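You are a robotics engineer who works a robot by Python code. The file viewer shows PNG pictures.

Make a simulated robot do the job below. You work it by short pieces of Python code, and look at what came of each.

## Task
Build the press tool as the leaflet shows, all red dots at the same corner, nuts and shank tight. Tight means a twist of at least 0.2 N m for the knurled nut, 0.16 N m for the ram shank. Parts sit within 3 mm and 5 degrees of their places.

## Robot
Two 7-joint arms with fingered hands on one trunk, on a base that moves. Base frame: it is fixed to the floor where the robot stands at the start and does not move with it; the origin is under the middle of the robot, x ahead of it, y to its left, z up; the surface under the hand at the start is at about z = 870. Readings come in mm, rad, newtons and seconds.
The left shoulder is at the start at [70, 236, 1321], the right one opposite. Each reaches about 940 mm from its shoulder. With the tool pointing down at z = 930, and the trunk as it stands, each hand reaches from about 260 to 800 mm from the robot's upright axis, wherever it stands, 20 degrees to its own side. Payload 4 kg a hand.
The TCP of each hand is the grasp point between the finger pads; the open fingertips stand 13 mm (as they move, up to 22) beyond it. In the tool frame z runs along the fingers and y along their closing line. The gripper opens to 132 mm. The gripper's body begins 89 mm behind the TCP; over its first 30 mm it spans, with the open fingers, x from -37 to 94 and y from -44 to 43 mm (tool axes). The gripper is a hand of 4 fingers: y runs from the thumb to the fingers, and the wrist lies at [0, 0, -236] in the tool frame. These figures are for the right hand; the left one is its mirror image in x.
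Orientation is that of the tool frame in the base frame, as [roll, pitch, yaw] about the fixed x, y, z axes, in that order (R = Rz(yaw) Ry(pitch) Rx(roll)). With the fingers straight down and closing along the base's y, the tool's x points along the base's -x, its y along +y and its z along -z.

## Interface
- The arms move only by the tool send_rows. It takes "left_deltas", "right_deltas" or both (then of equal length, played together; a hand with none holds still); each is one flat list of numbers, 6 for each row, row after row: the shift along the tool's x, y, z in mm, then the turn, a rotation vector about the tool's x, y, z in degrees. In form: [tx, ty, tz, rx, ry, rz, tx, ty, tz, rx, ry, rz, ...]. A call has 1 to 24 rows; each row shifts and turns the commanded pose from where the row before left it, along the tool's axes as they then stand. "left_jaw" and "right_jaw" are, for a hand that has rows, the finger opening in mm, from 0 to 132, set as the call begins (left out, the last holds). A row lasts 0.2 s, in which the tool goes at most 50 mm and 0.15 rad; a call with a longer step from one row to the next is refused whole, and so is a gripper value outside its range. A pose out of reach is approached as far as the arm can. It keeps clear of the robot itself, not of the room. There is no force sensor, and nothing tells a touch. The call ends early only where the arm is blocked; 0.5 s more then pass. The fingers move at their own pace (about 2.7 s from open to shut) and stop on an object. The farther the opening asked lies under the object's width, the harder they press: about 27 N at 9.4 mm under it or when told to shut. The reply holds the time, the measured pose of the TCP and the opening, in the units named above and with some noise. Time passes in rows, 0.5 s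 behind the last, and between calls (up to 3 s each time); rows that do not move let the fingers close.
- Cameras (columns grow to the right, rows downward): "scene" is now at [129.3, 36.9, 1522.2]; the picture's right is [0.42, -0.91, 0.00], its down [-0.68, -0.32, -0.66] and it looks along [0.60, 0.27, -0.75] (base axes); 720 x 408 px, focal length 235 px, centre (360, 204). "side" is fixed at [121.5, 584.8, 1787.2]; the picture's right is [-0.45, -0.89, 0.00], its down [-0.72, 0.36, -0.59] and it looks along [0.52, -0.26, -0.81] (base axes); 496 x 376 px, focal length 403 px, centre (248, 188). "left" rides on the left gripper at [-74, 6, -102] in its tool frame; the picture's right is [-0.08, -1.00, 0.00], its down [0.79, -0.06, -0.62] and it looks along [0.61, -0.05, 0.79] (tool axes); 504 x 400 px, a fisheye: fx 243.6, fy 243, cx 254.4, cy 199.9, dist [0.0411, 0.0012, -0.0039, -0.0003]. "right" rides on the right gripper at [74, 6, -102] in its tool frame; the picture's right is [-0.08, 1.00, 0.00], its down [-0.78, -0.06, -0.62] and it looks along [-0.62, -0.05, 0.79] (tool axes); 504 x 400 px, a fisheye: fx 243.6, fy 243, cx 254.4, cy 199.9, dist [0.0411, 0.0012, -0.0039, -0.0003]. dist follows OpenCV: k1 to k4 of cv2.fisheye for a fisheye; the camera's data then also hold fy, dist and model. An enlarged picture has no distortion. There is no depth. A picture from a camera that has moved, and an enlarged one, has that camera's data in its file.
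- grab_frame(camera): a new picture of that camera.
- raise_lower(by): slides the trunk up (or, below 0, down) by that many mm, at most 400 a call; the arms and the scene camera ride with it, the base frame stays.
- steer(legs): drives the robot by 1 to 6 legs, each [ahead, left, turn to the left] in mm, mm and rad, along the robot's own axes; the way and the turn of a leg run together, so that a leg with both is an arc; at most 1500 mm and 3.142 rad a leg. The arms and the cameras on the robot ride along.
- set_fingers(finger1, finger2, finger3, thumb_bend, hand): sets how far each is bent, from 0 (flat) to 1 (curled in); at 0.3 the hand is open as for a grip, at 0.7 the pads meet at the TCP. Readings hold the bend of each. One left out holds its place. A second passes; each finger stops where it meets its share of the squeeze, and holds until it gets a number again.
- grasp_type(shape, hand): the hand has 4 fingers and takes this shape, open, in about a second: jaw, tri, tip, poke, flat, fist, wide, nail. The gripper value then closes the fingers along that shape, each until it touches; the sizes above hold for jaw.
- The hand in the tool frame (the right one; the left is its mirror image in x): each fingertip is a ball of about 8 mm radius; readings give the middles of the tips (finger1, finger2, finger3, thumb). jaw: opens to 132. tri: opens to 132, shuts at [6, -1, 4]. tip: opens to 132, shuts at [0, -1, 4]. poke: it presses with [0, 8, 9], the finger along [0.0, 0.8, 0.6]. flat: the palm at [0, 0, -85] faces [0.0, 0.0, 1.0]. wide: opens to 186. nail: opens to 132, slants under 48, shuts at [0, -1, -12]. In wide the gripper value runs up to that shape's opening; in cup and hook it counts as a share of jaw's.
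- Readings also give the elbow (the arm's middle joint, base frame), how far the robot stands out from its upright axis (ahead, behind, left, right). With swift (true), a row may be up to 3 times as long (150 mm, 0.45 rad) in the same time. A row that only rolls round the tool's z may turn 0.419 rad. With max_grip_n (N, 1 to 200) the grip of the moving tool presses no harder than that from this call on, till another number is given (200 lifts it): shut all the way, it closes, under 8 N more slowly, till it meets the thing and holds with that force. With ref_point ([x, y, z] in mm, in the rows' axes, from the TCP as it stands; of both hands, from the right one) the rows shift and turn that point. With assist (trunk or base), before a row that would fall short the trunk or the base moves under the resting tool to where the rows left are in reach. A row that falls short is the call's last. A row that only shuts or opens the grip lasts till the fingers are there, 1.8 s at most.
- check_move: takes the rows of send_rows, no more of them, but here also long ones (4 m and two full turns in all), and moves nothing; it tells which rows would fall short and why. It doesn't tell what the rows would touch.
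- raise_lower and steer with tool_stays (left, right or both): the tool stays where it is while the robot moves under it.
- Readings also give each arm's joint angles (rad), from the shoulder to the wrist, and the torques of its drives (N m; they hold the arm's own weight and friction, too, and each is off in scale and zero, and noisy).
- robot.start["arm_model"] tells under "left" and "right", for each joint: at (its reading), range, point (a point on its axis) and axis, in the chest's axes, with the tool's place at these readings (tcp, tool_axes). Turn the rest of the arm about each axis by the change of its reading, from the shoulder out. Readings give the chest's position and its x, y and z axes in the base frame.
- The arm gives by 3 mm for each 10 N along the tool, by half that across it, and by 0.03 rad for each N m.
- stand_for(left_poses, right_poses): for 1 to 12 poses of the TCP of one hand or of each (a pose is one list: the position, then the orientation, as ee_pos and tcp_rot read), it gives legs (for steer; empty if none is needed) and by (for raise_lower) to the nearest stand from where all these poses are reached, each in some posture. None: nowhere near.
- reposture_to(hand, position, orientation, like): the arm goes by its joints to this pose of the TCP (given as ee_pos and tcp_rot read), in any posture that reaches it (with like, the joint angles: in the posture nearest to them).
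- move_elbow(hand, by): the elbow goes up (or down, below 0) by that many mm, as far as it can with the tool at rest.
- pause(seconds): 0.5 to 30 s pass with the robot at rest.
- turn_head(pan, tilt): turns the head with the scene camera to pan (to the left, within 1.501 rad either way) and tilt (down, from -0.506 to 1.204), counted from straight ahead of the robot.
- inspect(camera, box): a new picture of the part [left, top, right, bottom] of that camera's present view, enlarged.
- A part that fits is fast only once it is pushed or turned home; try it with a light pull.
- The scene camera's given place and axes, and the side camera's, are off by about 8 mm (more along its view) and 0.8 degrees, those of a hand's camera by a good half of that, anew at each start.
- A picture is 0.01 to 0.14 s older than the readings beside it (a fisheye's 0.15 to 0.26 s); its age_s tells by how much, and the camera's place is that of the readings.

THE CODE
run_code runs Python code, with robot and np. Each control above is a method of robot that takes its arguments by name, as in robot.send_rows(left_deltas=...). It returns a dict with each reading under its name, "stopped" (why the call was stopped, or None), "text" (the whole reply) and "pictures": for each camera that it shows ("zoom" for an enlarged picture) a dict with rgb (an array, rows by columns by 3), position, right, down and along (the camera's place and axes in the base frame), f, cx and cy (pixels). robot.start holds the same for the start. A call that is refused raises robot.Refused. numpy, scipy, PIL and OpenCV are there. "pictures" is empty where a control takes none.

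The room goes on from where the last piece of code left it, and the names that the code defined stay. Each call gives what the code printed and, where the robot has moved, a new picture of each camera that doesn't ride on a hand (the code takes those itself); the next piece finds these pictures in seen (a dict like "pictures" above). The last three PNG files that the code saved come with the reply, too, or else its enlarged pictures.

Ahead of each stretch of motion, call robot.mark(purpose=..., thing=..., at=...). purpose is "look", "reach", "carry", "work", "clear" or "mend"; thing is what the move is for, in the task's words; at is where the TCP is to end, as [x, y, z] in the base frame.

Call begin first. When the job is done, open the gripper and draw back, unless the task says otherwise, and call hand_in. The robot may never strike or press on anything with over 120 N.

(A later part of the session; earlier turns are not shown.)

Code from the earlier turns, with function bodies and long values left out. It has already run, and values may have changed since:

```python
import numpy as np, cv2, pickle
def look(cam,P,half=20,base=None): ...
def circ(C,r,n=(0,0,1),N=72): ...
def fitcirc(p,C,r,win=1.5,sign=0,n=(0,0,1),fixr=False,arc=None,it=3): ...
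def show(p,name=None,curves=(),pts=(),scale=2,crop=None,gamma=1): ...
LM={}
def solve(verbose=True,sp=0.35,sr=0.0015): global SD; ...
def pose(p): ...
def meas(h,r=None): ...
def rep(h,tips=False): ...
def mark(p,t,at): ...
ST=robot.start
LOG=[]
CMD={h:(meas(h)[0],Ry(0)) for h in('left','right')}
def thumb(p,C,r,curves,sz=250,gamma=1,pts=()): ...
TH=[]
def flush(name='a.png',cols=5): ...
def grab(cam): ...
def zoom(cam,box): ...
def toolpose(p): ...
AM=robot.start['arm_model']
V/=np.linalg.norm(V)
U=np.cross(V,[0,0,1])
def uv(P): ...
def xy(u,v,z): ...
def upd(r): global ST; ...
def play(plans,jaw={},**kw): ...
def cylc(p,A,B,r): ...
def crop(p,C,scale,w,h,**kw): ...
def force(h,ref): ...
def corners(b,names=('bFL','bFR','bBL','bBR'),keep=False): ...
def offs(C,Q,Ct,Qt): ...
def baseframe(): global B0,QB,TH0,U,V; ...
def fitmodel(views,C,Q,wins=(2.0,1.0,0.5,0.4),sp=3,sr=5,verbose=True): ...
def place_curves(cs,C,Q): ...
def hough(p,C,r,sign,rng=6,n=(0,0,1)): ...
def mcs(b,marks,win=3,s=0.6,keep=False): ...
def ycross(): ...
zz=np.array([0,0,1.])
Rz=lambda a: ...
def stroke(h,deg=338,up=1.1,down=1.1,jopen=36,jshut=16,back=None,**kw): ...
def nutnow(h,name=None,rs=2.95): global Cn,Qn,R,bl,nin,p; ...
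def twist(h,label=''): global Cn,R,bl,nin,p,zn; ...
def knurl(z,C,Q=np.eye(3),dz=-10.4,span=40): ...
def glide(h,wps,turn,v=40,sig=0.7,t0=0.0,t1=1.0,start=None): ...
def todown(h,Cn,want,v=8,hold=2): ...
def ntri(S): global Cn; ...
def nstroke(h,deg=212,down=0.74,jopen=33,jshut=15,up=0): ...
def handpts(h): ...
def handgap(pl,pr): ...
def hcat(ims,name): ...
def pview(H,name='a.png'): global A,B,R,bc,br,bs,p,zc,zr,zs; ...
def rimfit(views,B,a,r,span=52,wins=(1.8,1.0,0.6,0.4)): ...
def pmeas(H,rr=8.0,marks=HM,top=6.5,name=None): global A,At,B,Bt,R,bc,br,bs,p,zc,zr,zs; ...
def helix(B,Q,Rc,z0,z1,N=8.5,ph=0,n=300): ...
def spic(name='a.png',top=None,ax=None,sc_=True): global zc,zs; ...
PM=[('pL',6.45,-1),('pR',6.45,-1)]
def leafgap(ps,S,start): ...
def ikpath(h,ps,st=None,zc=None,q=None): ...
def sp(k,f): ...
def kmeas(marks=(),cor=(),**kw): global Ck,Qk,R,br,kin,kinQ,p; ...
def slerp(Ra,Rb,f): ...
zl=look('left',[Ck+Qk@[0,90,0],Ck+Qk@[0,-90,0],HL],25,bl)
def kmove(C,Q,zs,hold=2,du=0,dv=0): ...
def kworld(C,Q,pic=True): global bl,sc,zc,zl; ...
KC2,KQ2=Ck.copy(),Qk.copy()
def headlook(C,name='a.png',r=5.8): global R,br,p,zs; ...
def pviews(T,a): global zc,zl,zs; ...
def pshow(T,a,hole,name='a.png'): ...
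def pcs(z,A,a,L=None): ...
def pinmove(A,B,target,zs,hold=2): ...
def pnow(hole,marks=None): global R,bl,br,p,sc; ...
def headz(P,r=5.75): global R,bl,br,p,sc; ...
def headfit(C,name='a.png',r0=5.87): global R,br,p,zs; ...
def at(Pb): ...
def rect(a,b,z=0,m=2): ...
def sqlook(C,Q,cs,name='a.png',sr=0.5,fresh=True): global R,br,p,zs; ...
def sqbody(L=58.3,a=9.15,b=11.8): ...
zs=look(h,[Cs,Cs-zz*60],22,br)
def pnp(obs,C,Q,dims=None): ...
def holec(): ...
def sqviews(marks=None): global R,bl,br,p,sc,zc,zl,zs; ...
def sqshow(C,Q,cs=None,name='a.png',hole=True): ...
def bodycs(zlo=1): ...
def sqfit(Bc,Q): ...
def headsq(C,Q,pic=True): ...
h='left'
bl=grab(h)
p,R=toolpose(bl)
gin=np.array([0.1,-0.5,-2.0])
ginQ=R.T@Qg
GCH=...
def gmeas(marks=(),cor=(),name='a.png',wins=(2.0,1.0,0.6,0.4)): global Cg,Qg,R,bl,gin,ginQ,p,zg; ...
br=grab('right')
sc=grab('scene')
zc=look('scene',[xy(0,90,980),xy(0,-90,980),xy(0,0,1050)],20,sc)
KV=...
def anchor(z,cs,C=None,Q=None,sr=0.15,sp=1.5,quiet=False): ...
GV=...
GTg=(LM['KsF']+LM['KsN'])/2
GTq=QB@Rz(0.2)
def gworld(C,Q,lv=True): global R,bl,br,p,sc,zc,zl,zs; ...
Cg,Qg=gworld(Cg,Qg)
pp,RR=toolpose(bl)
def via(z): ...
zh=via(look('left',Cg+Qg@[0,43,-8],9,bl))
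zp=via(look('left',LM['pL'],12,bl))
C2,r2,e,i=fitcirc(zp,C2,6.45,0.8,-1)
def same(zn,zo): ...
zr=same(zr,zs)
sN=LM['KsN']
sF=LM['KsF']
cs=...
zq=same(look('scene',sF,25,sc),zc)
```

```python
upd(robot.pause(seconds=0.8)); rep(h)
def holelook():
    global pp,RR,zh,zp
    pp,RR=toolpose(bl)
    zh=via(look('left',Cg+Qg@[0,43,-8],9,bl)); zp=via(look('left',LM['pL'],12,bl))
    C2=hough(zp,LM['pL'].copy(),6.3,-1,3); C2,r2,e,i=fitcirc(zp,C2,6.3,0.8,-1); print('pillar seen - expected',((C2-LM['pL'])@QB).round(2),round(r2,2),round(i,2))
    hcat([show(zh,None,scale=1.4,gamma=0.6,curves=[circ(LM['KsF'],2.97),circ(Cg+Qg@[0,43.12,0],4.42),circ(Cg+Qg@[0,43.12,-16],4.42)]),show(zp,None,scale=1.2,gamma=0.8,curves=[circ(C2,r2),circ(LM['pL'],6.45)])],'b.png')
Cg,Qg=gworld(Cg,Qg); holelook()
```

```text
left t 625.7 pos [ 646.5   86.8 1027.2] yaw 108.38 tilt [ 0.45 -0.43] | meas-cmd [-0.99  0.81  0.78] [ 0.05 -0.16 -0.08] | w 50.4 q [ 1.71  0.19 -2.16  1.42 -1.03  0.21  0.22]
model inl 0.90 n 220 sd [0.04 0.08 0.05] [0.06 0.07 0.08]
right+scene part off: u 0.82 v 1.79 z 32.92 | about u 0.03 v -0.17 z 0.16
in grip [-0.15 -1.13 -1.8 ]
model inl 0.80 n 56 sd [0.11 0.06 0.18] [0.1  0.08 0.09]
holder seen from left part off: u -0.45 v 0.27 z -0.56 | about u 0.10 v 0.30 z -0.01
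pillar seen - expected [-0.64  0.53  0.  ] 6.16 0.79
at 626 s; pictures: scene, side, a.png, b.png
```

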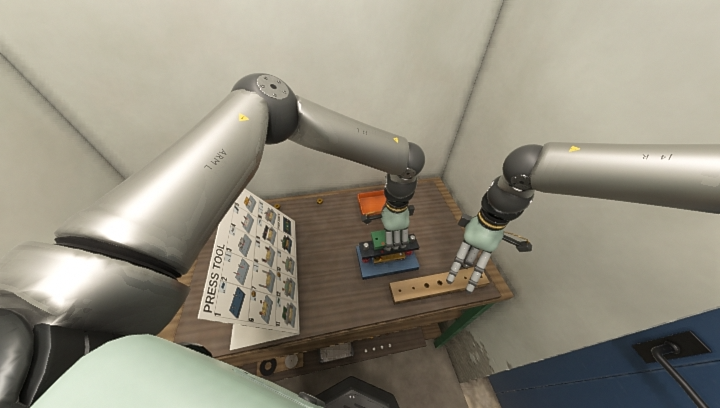

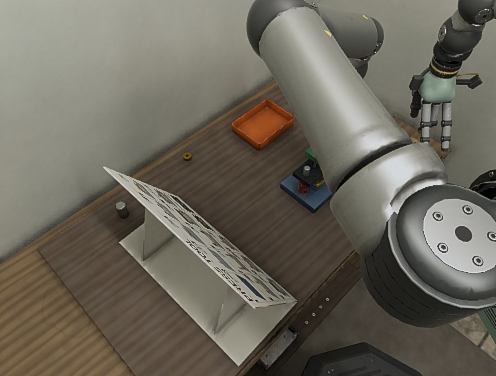

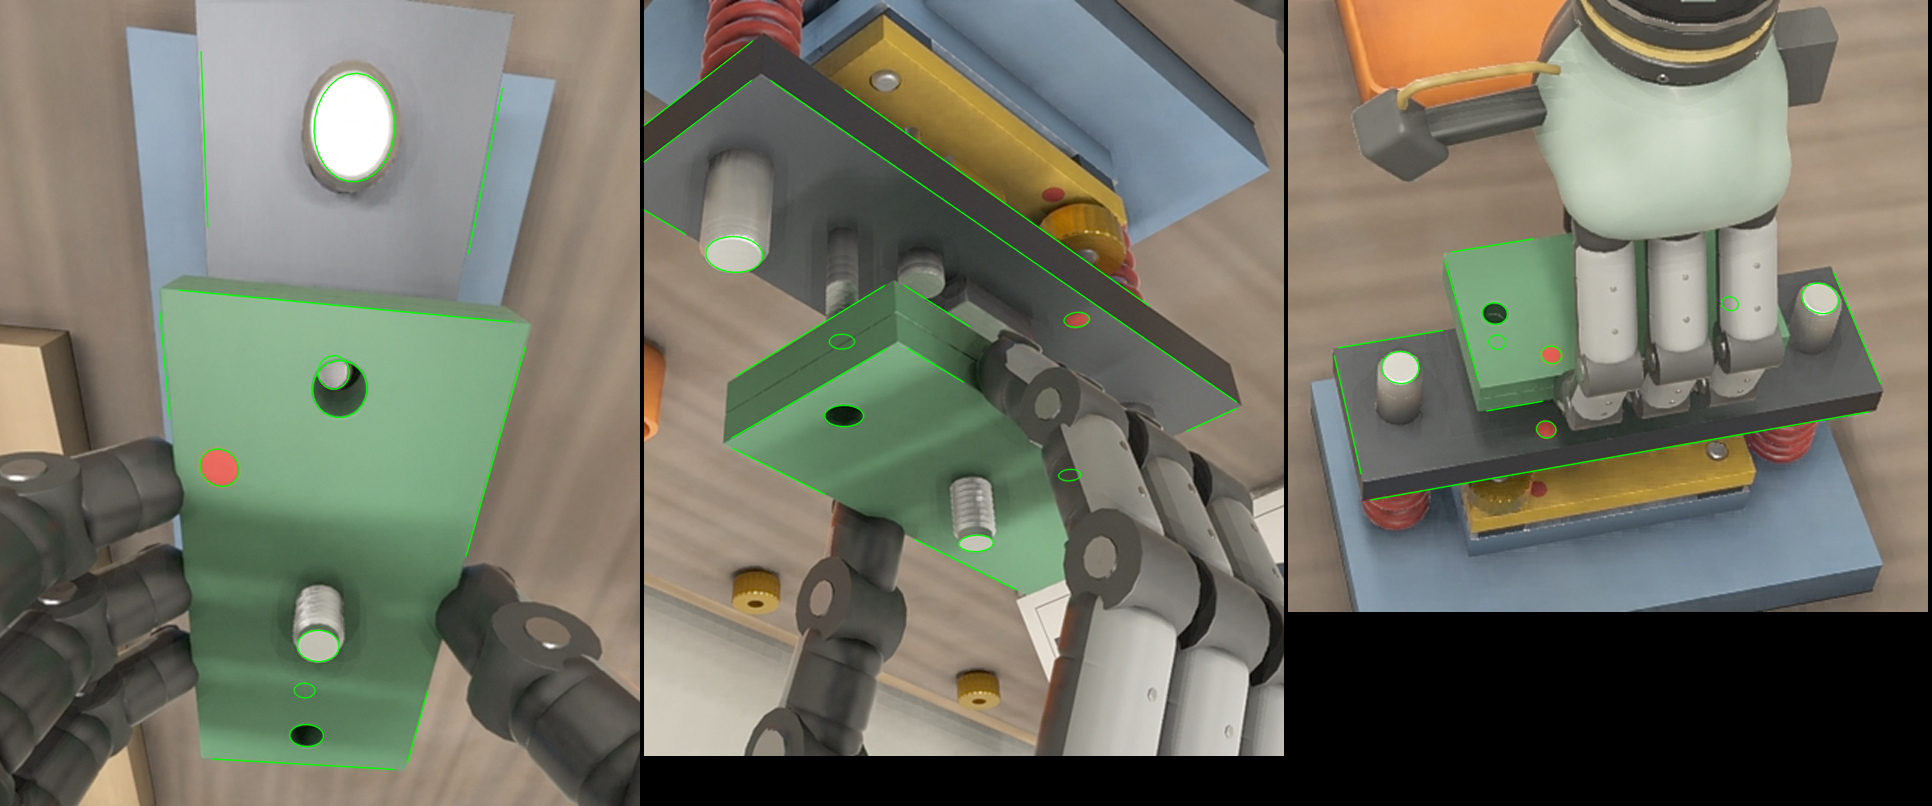

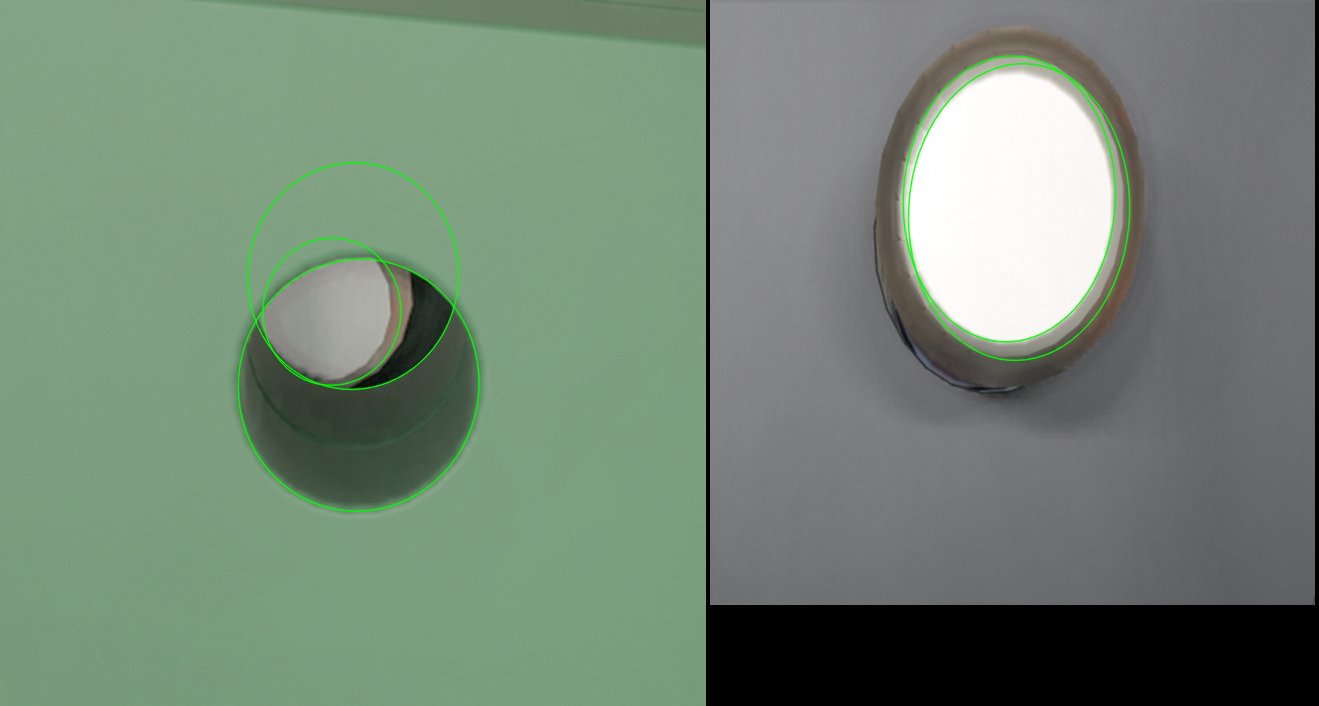

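```python
c,Rc=CMD[h]; c2=c-1.15*U-1.55*V; refF=LOG[-1]
play({h:[(c2-zz*k,Rc) for k in (0.3,0.8,2.5,5,8,11,14,15,15)]}); upd(robot.pause(seconds=0.5)); rep(h); print(force(h,refF))
Cg,Qg=gworld(np.r_[GTg[:2],1014.3],GTq); holelook()
```

```text
left t 628.1 pos [ 647.3   84.  1013.4] yaw 108.38 tilt [ 0.45 -0.43] | meas-cmd [ 0.42 -0.16  1.98] [ 0.05 -0.16 -0.08] | w 50.4 q [ 1.68  0.18 -2.17  1.4  -1.02  0.19  0.21]
[ 1.85 -0.44 -1.99]
model inl 0.97 n 220 sd [0.04 0.07 0.05] [0.06 0.06 0.07]
right+scene part off: u -0.56 v -0.09 z 18.42 | about u 0.14 v -0.37 z 0.24
in grip [-0.16 -1.14 -1.75]
model inl 0.77 n 56 sd [0.12 0.07 0.18] [0.11 0.06 0.09]
holder seen from left part off: u -0.33 v 0.42 z 0.25 | about u 0.03 v -0.01 z 0.03
pillar seen - expected [-0.41  0.49  0.  ] 6.51 0.8
at 628 s; pictures: scene, side, a.png, b.png
```

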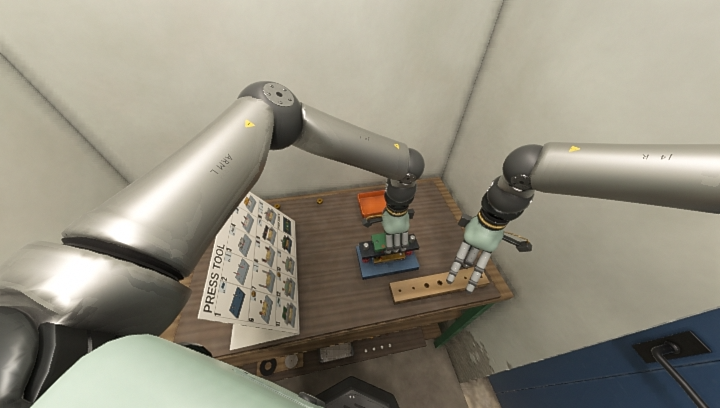

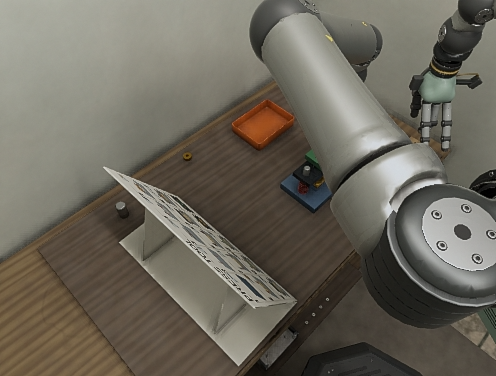

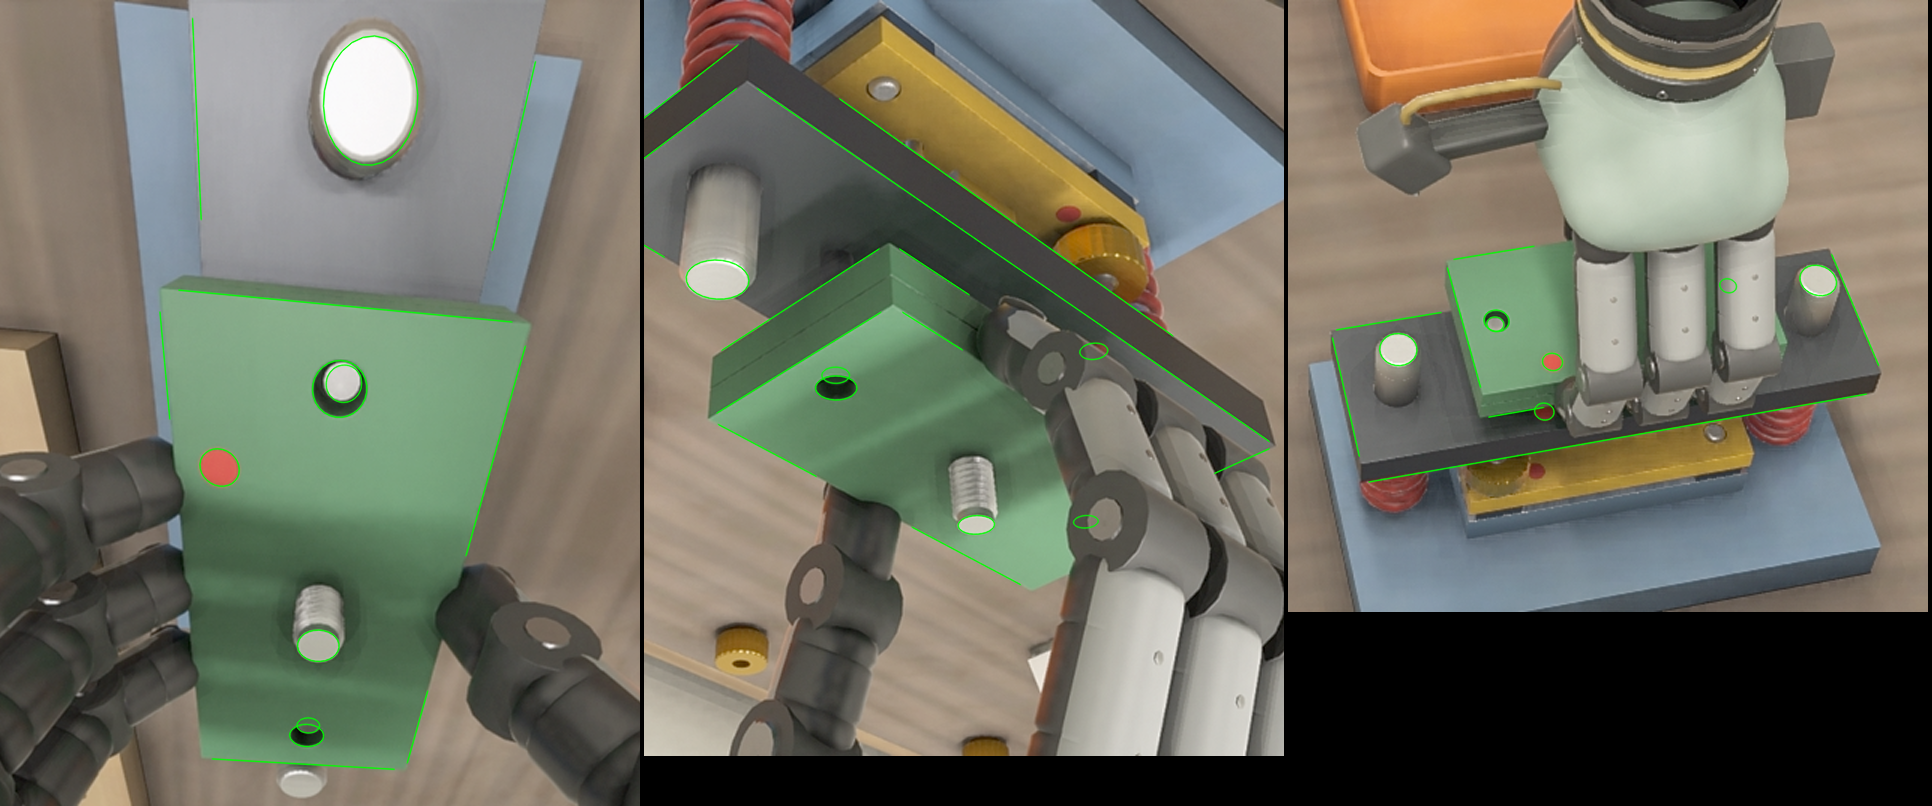

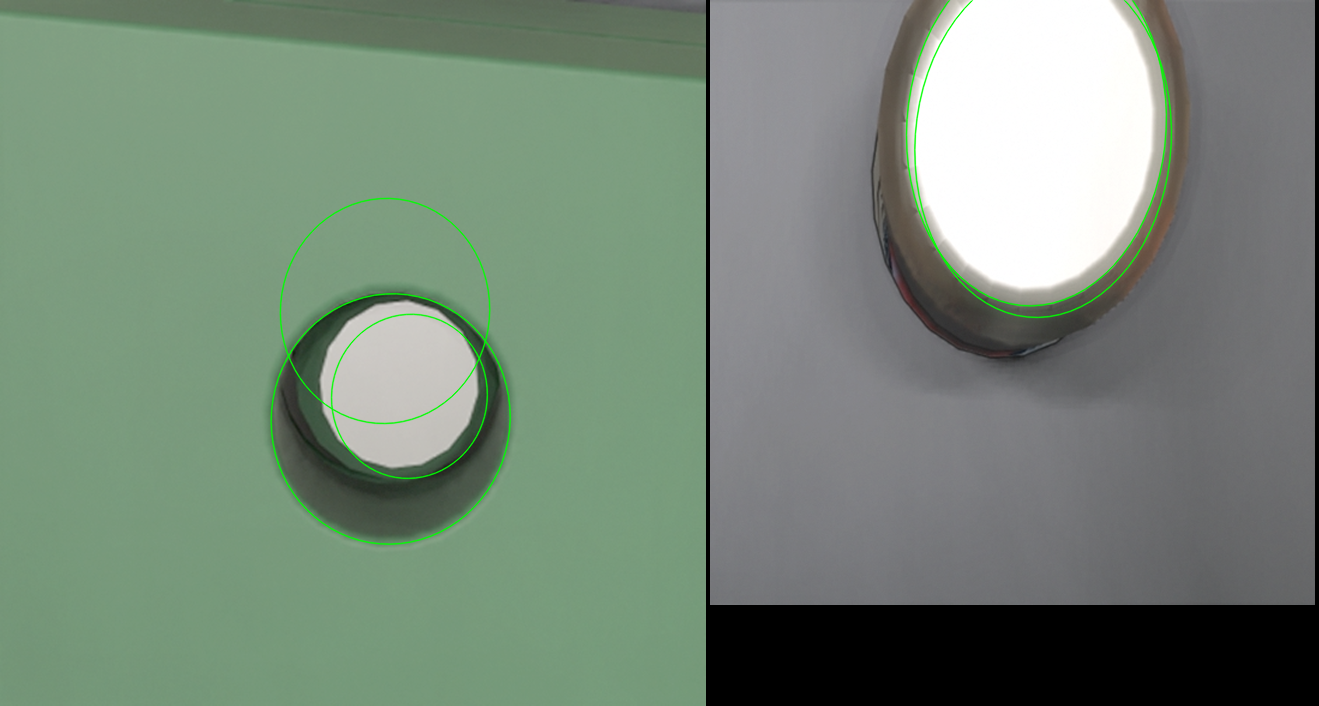

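```python
c,Rc=CMD[h]; c2=c+0.2*U+0.45*V; R2=Rz(-0.15)@Rc; refF=LOG[-1]
play({h:[(c2-zz*k,R2) for k in (0.2,1.0,2.0,3.0,4.2,5.2,5.2)]}); rep(h); F=force(h,refF); print(F)
if F[2]>-4.5:
    play({h:[(c2-zz*k,R2) for k in (7.5,10.5,13.5,16,18,19.2,19.2)]}); upd(robot.pause(seconds=0.5)); rep(h); print(force(h,refF))
    Cg,Qg=gworld(np.r_[GTg[:2],997],GTq,False)
else:
    upd(robot.pause(seconds=0.5)); Cg,Qg=gworld(np.r_[GTg[:2],1012.3],GTq); holelook()
```

```text
left t 629.6 pos [ 646.9   85.  1009.3] yaw 108.38 tilt [ 0.45 -0.43] | meas-cmd [-0.03  0.35  3.08] [ 0.05 -0.16  0.07] | w 50.5 q [ 1.67  0.17 -2.17  1.39 -1.02  0.19  0.21]
[-2.62 -0.19 -4.63]
model inl 0.94 n 218 sd [0.04 0.08 0.05] [0.06 0.07 0.08]
right+scene part off: u 0.03 v 0.03 z 16.25 | about u 0.05 v -0.24 z 0.18
in grip [-0.14 -1.25 -2.24]
model inl 0.75 n 56 sd [0.11 0.07 0.19] [0.11 0.09 0.09]
holder seen from left part off: u -0.28 v 0.36 z -0.23 | about u 0.09 v 0.21 z -0.01
pillar seen - expected [-0.32  0.3   0.  ] 6.51 0.81
at 630 s; pictures: scene, side, a.png, b.png
```

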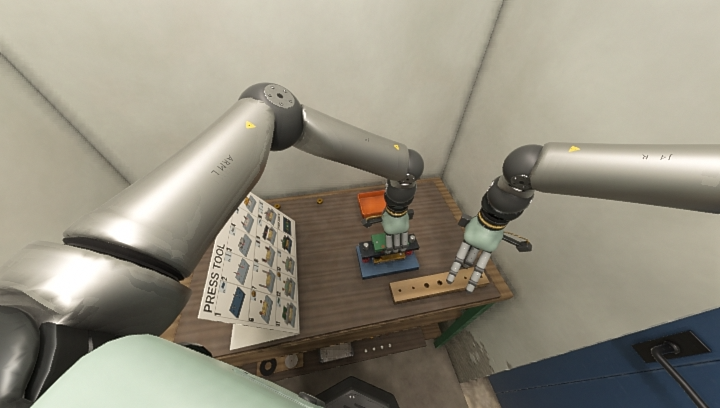

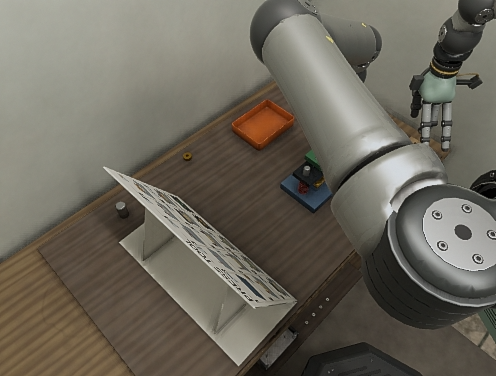

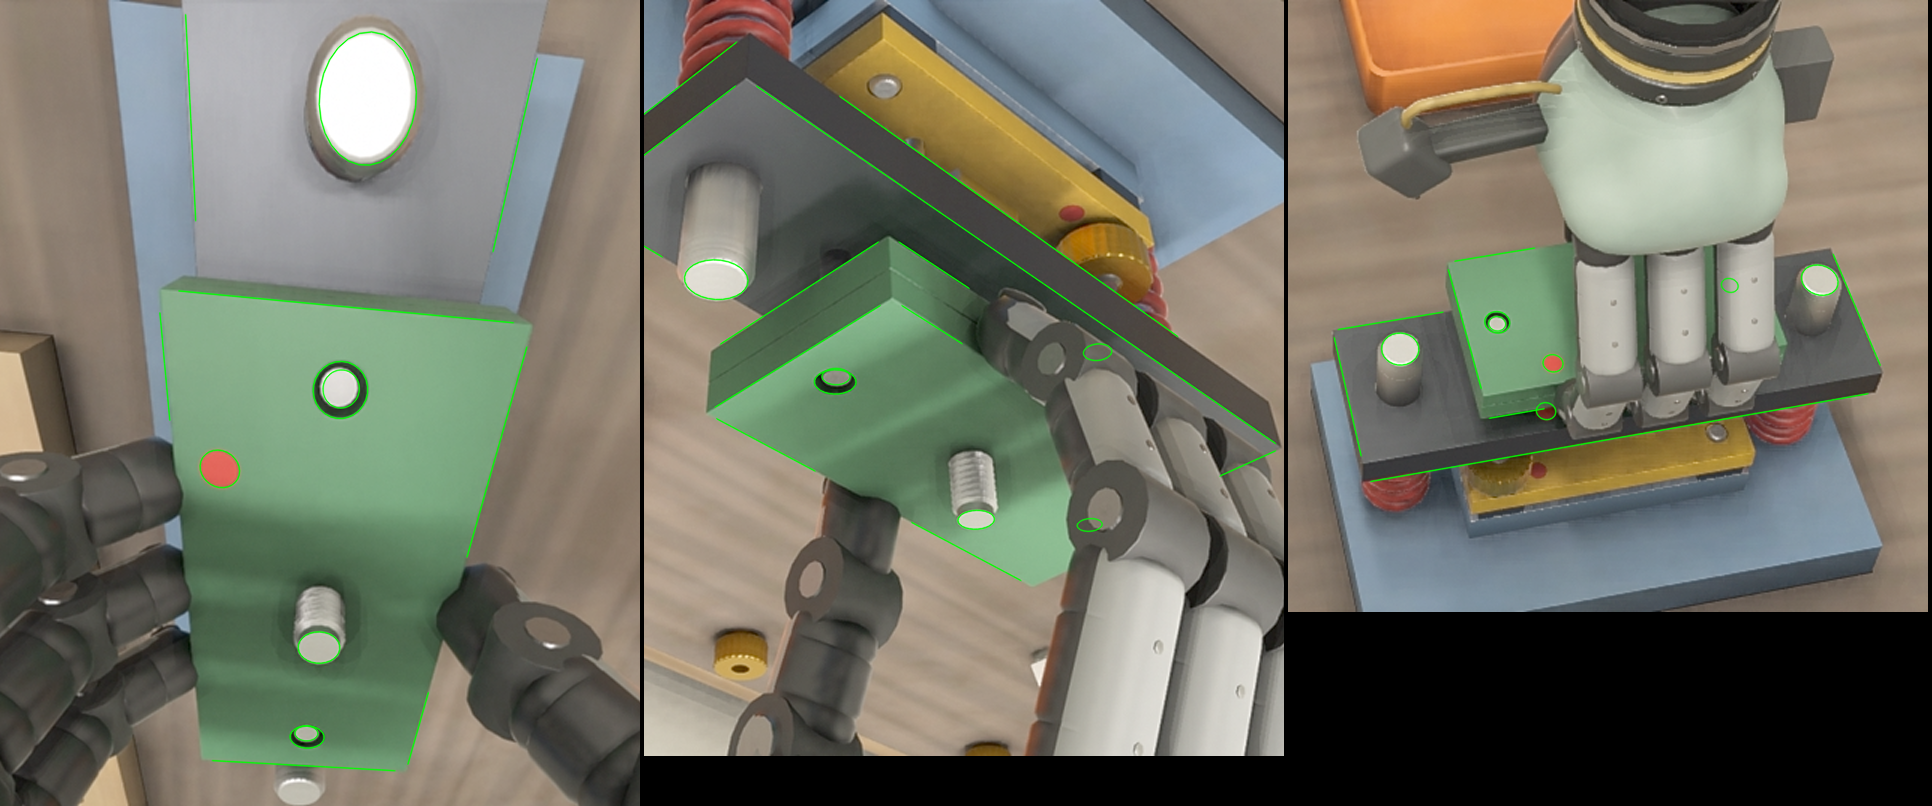

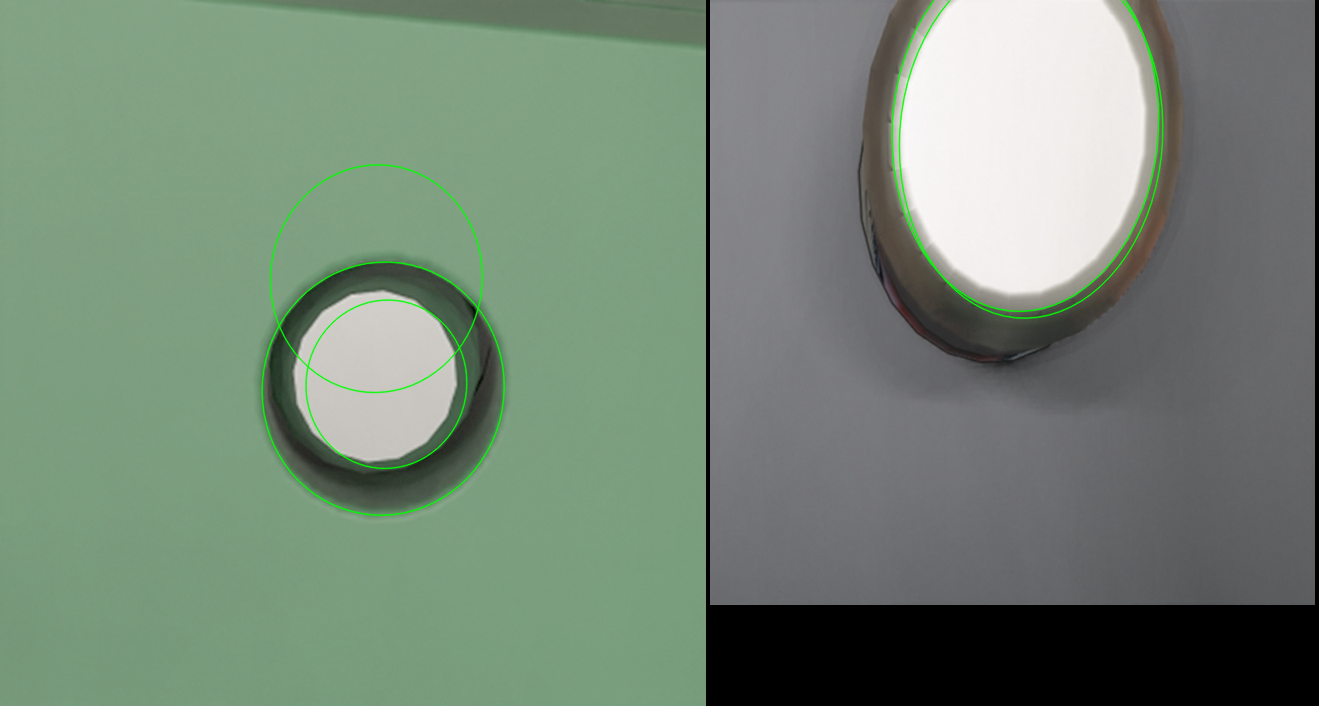

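```python
def studoff(cams=('left','right')):
    out={}
    for n,y in(('F',43.12),('N',-43.12)):
        Hc=Cg+Qg@[0,y,0]; dz=LM['Ks'+n][2]-Hc[2]
        for cam in cams:
            if cam=='right' and n=='F': continue
            z=look(cam,Hc,8,bl if cam=='left' else br); z=via(z) if cam=='left' else same(z,zs)
            C1,r1,e,i1=fitcirc(z,hough(z,Hc,4.42,1,1.2),4.42,0.5,1); S0=C1+zz*dz
            C2,r2,e,i2=fitcirc(z,hough(z,S0,2.97,-1,1.6),2.97,0.5,-1,fixr=True)
            print(n,cam,'plate - stud',((C1-C2)@QB)[:2].round(2),'r %.2f inl %.2f %.2f'%(r1,i1,i2)); out[n,cam]=((C1-C2)@QB)[:2]
            TH.append(thumb(z,C1,5,[circ(C1,r1),circ(C2,r2)],sz=400,gamma=0.6))
    flush('a.png'); return out
so=studoff()
```

```text
F left plate - stud [ 0.34 -0.17] r 4.43 inl 0.93 1.00
N left plate - stud [0.21 0.24] r 4.39 inl 0.94 1.00
N right plate - stud [-0.14 -0.54] r 4.37 inl 0.88 0.89
at 630 s; pictures: a.png
```

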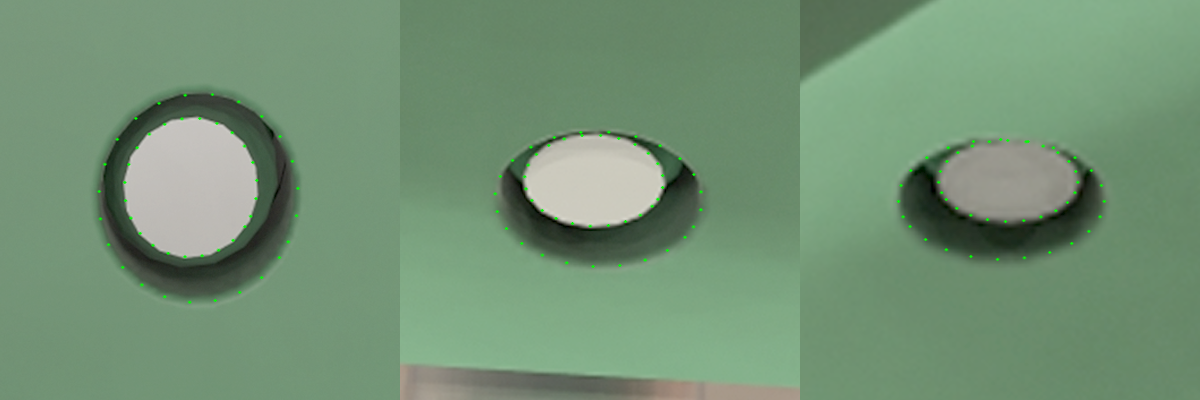

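```python
c,Rc=CMD[h]; d=(-0.3*U+0.24*V)
ps=[(c+zz*1.0,Rc)]+[(c+zz*1.0+d*k,Rc) for k in (0.5,1.0,1.5,2.0)]+[(c+zz*0.3+d*1.6,Rc),(c-zz*0.6+d*1.2,Rc),(c-zz*1.0+d*1.1,Rc)]
play({h:ps}); upd(robot.pause(seconds=0.5)); rep(h); print(force(h,refF))
Cg,Qg=gworld(np.r_[GTg[:2],meas(h)[0][2]+2.3],GTq); so=studoff()
```

```text
left t 632.3 pos [ 647.    85.1 1009. ] yaw 108.38 tilt [ 0.45 -0.43] | meas-cmd [0.47 0.3  3.78] [ 0.05 -0.16  0.07] | w 50.5 q [ 1.67  0.17 -2.17  1.39 -1.02  0.19  0.21]
[-3.07  1.22 -6.94]
model inl 0.93 n 217 sd [0.04 0.08 0.05] [0.06 0.07 0.08]
right+scene part off: u 0.05 v 0.02 z 16.20 | about u 0.03 v -0.19 z 0.13
in grip [-0.11 -1.28 -2.44]
model inl 0.79 n 56 sd [0.13 0.07 0.18] [0.1  0.09 0.1 ]
holder seen from left part off: u -0.22 v 0.31 z -0.22 | about u 0.05 v 0.09 z -0.03
F left plate - stud [ 0.34 -0.17] r 4.42 inl 0.93 1.00
N left plate - stud [0.24 0.22] r 4.39 inl 0.93 1.00
N right plate - stud [-0.09 -0.5 ] r 4.37 inl 0.90 0.86
at 632 s; pictures: scene, side, a.png
```

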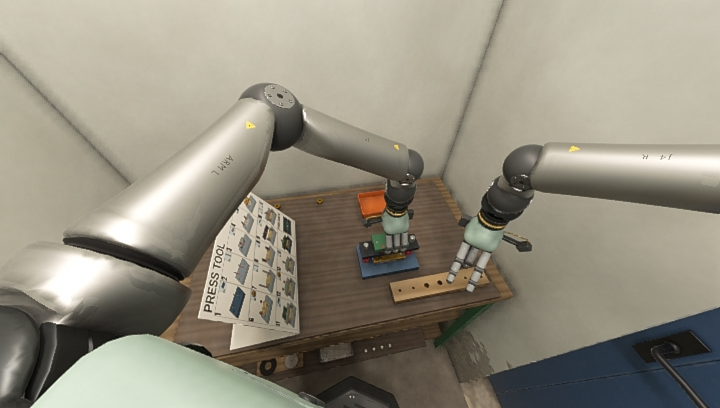

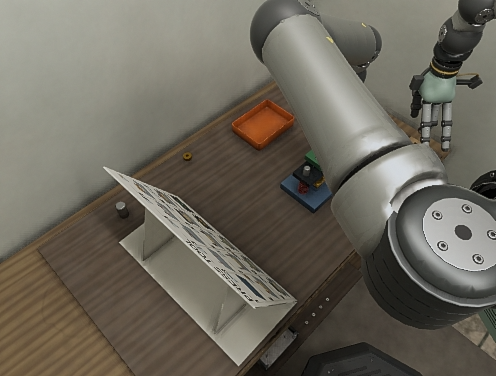

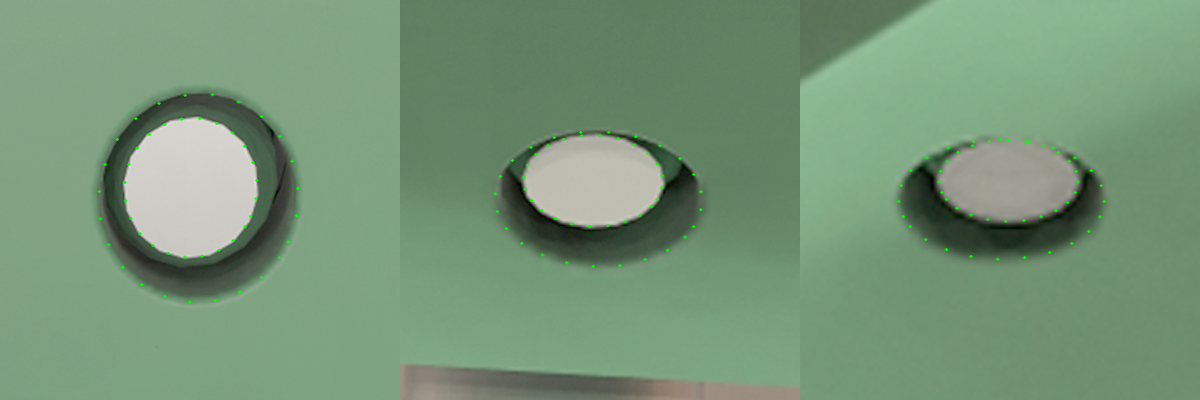

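```python
c,Rc=CMD[h]; dh=d/np.linalg.norm(d); cL=c.copy()
ps=[(c+zz*1.5+dh*k,Rc) for k in (0.1,0.4,0.7,1.0,1.3,1.6,1.6)]
play({h:ps}); rep(h); print(force(h,refF))
Cg,Qg=gworld(np.r_[GTg[:2],meas(h)[0][2]+2.3],GTq); so=studoff()
```

```text
left t 633.8 pos [ 645.5   84.2 1007.3] yaw 108.38 tilt [ 0.41 -0.32] | meas-cmd [ 0.46 -1.16  0.58] [ 0.01 -0.05  0.07] | w 50.4 q [ 1.67  0.18 -2.17  1.4  -1.02  0.18  0.21]
[-3.78  1.4   4.17]
model inl 0.92 n 217 sd [0.04 0.08 0.05] [0.07 0.07 0.08]
right+scene part off: u -0.78 v 0.56 z 12.52 | about u 0.03 v 0.14 z 0.09
in grip [-0.12 -1.52 -1.7 ]
model inl 0.84 n 56 sd [0.18 0.08 0.17] [0.11 0.06 0.14]
holder seen from left part off: u -0.12 v 0.26 z 0.76 | about u 0.01 v -0.04 z 0.13
F left plate - stud [-0.38  0.37] r 4.58 inl 0.86 1.00
N left plate - stud [-0.42  0.88] r 4.60 inl 0.58 1.00
N right plate - stud [1.54 0.82] r 4.21 inl 0.41 0.24
at 634 s; pictures: scene, side, a.png
```

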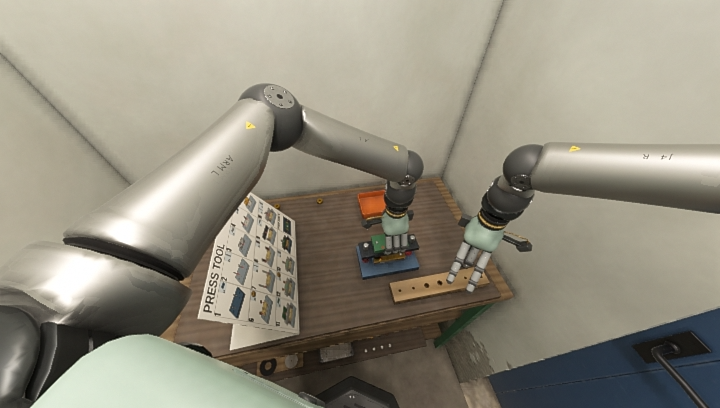

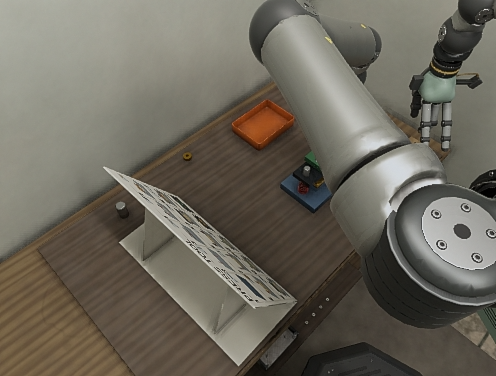

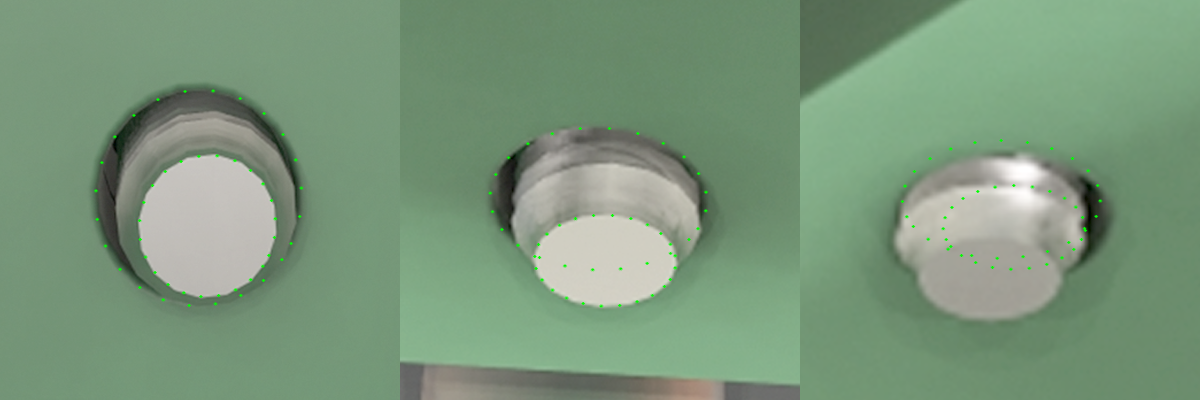

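```python
c,Rc=CMD[h]; c2=c-dh*1.2; mark('carry','green top plate',xy(1,0,994))
play({h:[(c2-zz*k,Rc) for k in (1.2,3.2,5.5,8,10.5,12.8,14.5,14.5)]}); upd(robot.pause(seconds=0.5)); rep(h); print(force(h,refF))
Cg,Qg=gworld(np.r_[GTg[:2],meas(h)[0][2]+2.2],GTq,False)
```

```text
left t 636.0 pos [646.   85.  995.4] yaw 108.38 tilt [ 0.41 -0.32] | meas-cmd [-0.16  0.06  3.18] [ 0.01 -0.05  0.07] | w 50.4 q [ 1.64  0.17 -2.18  1.36 -1.    0.18  0.2 ]
[-1.61  0.08  0.89]
model inl 0.78 n 216 sd [0.05 0.1  0.06] [0.11 0.07 0.12]
right+scene part off: u 0.28 v 0.28 z -0.74 | about u -0.95 v 0.33 z -0.42
at 636 s; pictures: scene, side, a.png
```

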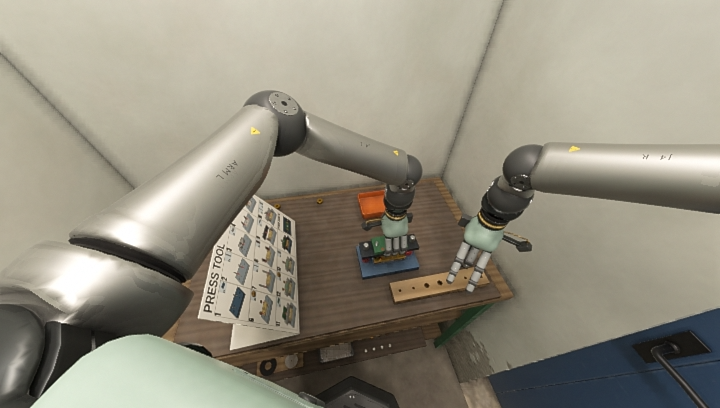

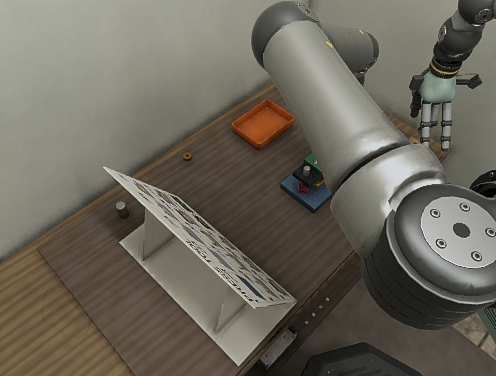

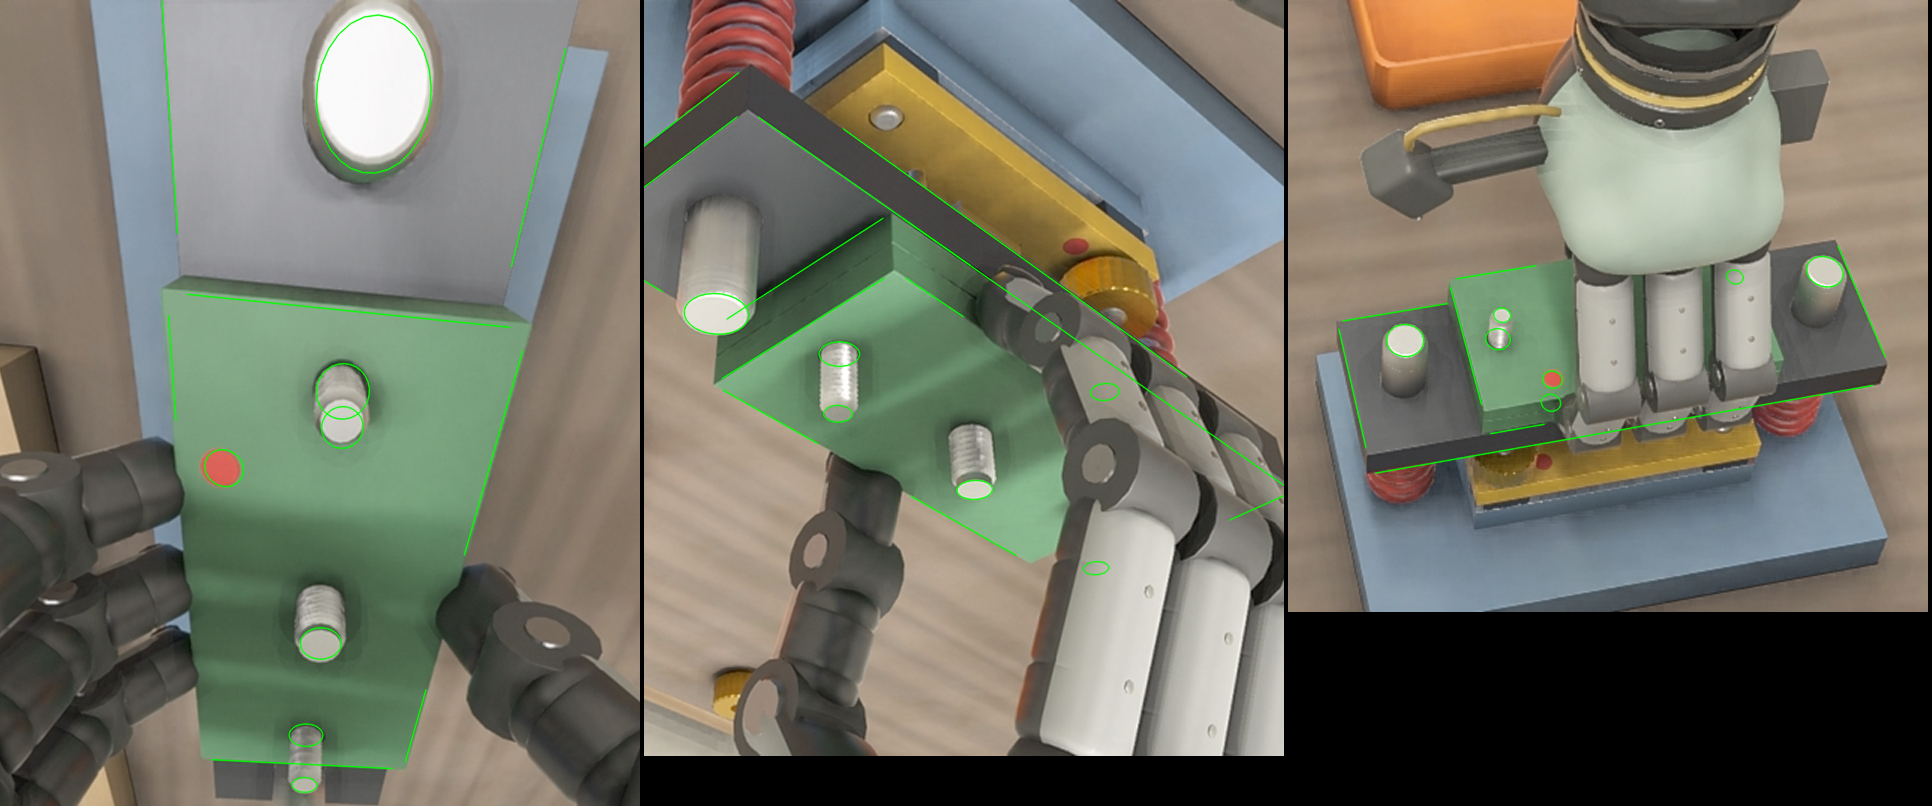

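```python
sd=grab('side'); sc=grab('scene'); corners(sc,('bFL','bFR')); mcs(sc,PM); solve(False)
zA=look('side',xy(228,472,1151),30,sd); zB=look('scene',xy(228,472,1151),30,sc)
zN=look('right',[LM['N1'],LM['N4']],40,br); zN2=look('scene',[LM['N1'],LM['N4']],40,sc); zN3=look('side',LM['N1'],30,sd)
hcat([show(zA,None,scale=1.5,pts=[xy(228,472,1151)]),show(zB,None,scale=1.5,pts=[xy(228,472,1151)])],'a.png')
hcat([show(zN2,None,scale=1.5,gamma=0.8,pts=[LM['N1'],LM['N4']]),show(zN3,None,scale=1.5,gamma=0.8,pts=[LM['N1']])],'b.png')
print(AM['left']['point'],AM['left']['tcp'] if 'tcp' in AM['left'] else '')
def wristp(h): q,Q=meas(h); return q-Q[:,2]*236
def ballc(z,P,r): return circ(P,r,pose(z)[0]-P)
E=np.array(ST['left_elbow']); W=wristp('left')
zW=look('scene',[W,E],80,sc); show(zW,'c.png',scale=2,curves=[ballc(zW,W,45),ballc(zW,E,60),ballc(zW,(W+E)/2,48),ballc(zW,W+(meas('left')[0]-W)*0.25,42)])
```

```text
scene ~bFL(-0.1,0.5) ~bFR(-0.3,0.2)
scene pL(-0.2,0.5) pR(-0.2,0.6)
[[68.2, 161.1, -0.7], [68.2, 234.4, -0.7], [47.4, 313.0, 64.5], [29.7, 501.9, 219.8], [290.4, 423.3, 146.7], [315.1, 458.4, 81.0], [315.2, 458.5, 26.0]] [315.5, 458.6, -155.4]
at 636 s; pictures: a.png, b.png, c.png
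```

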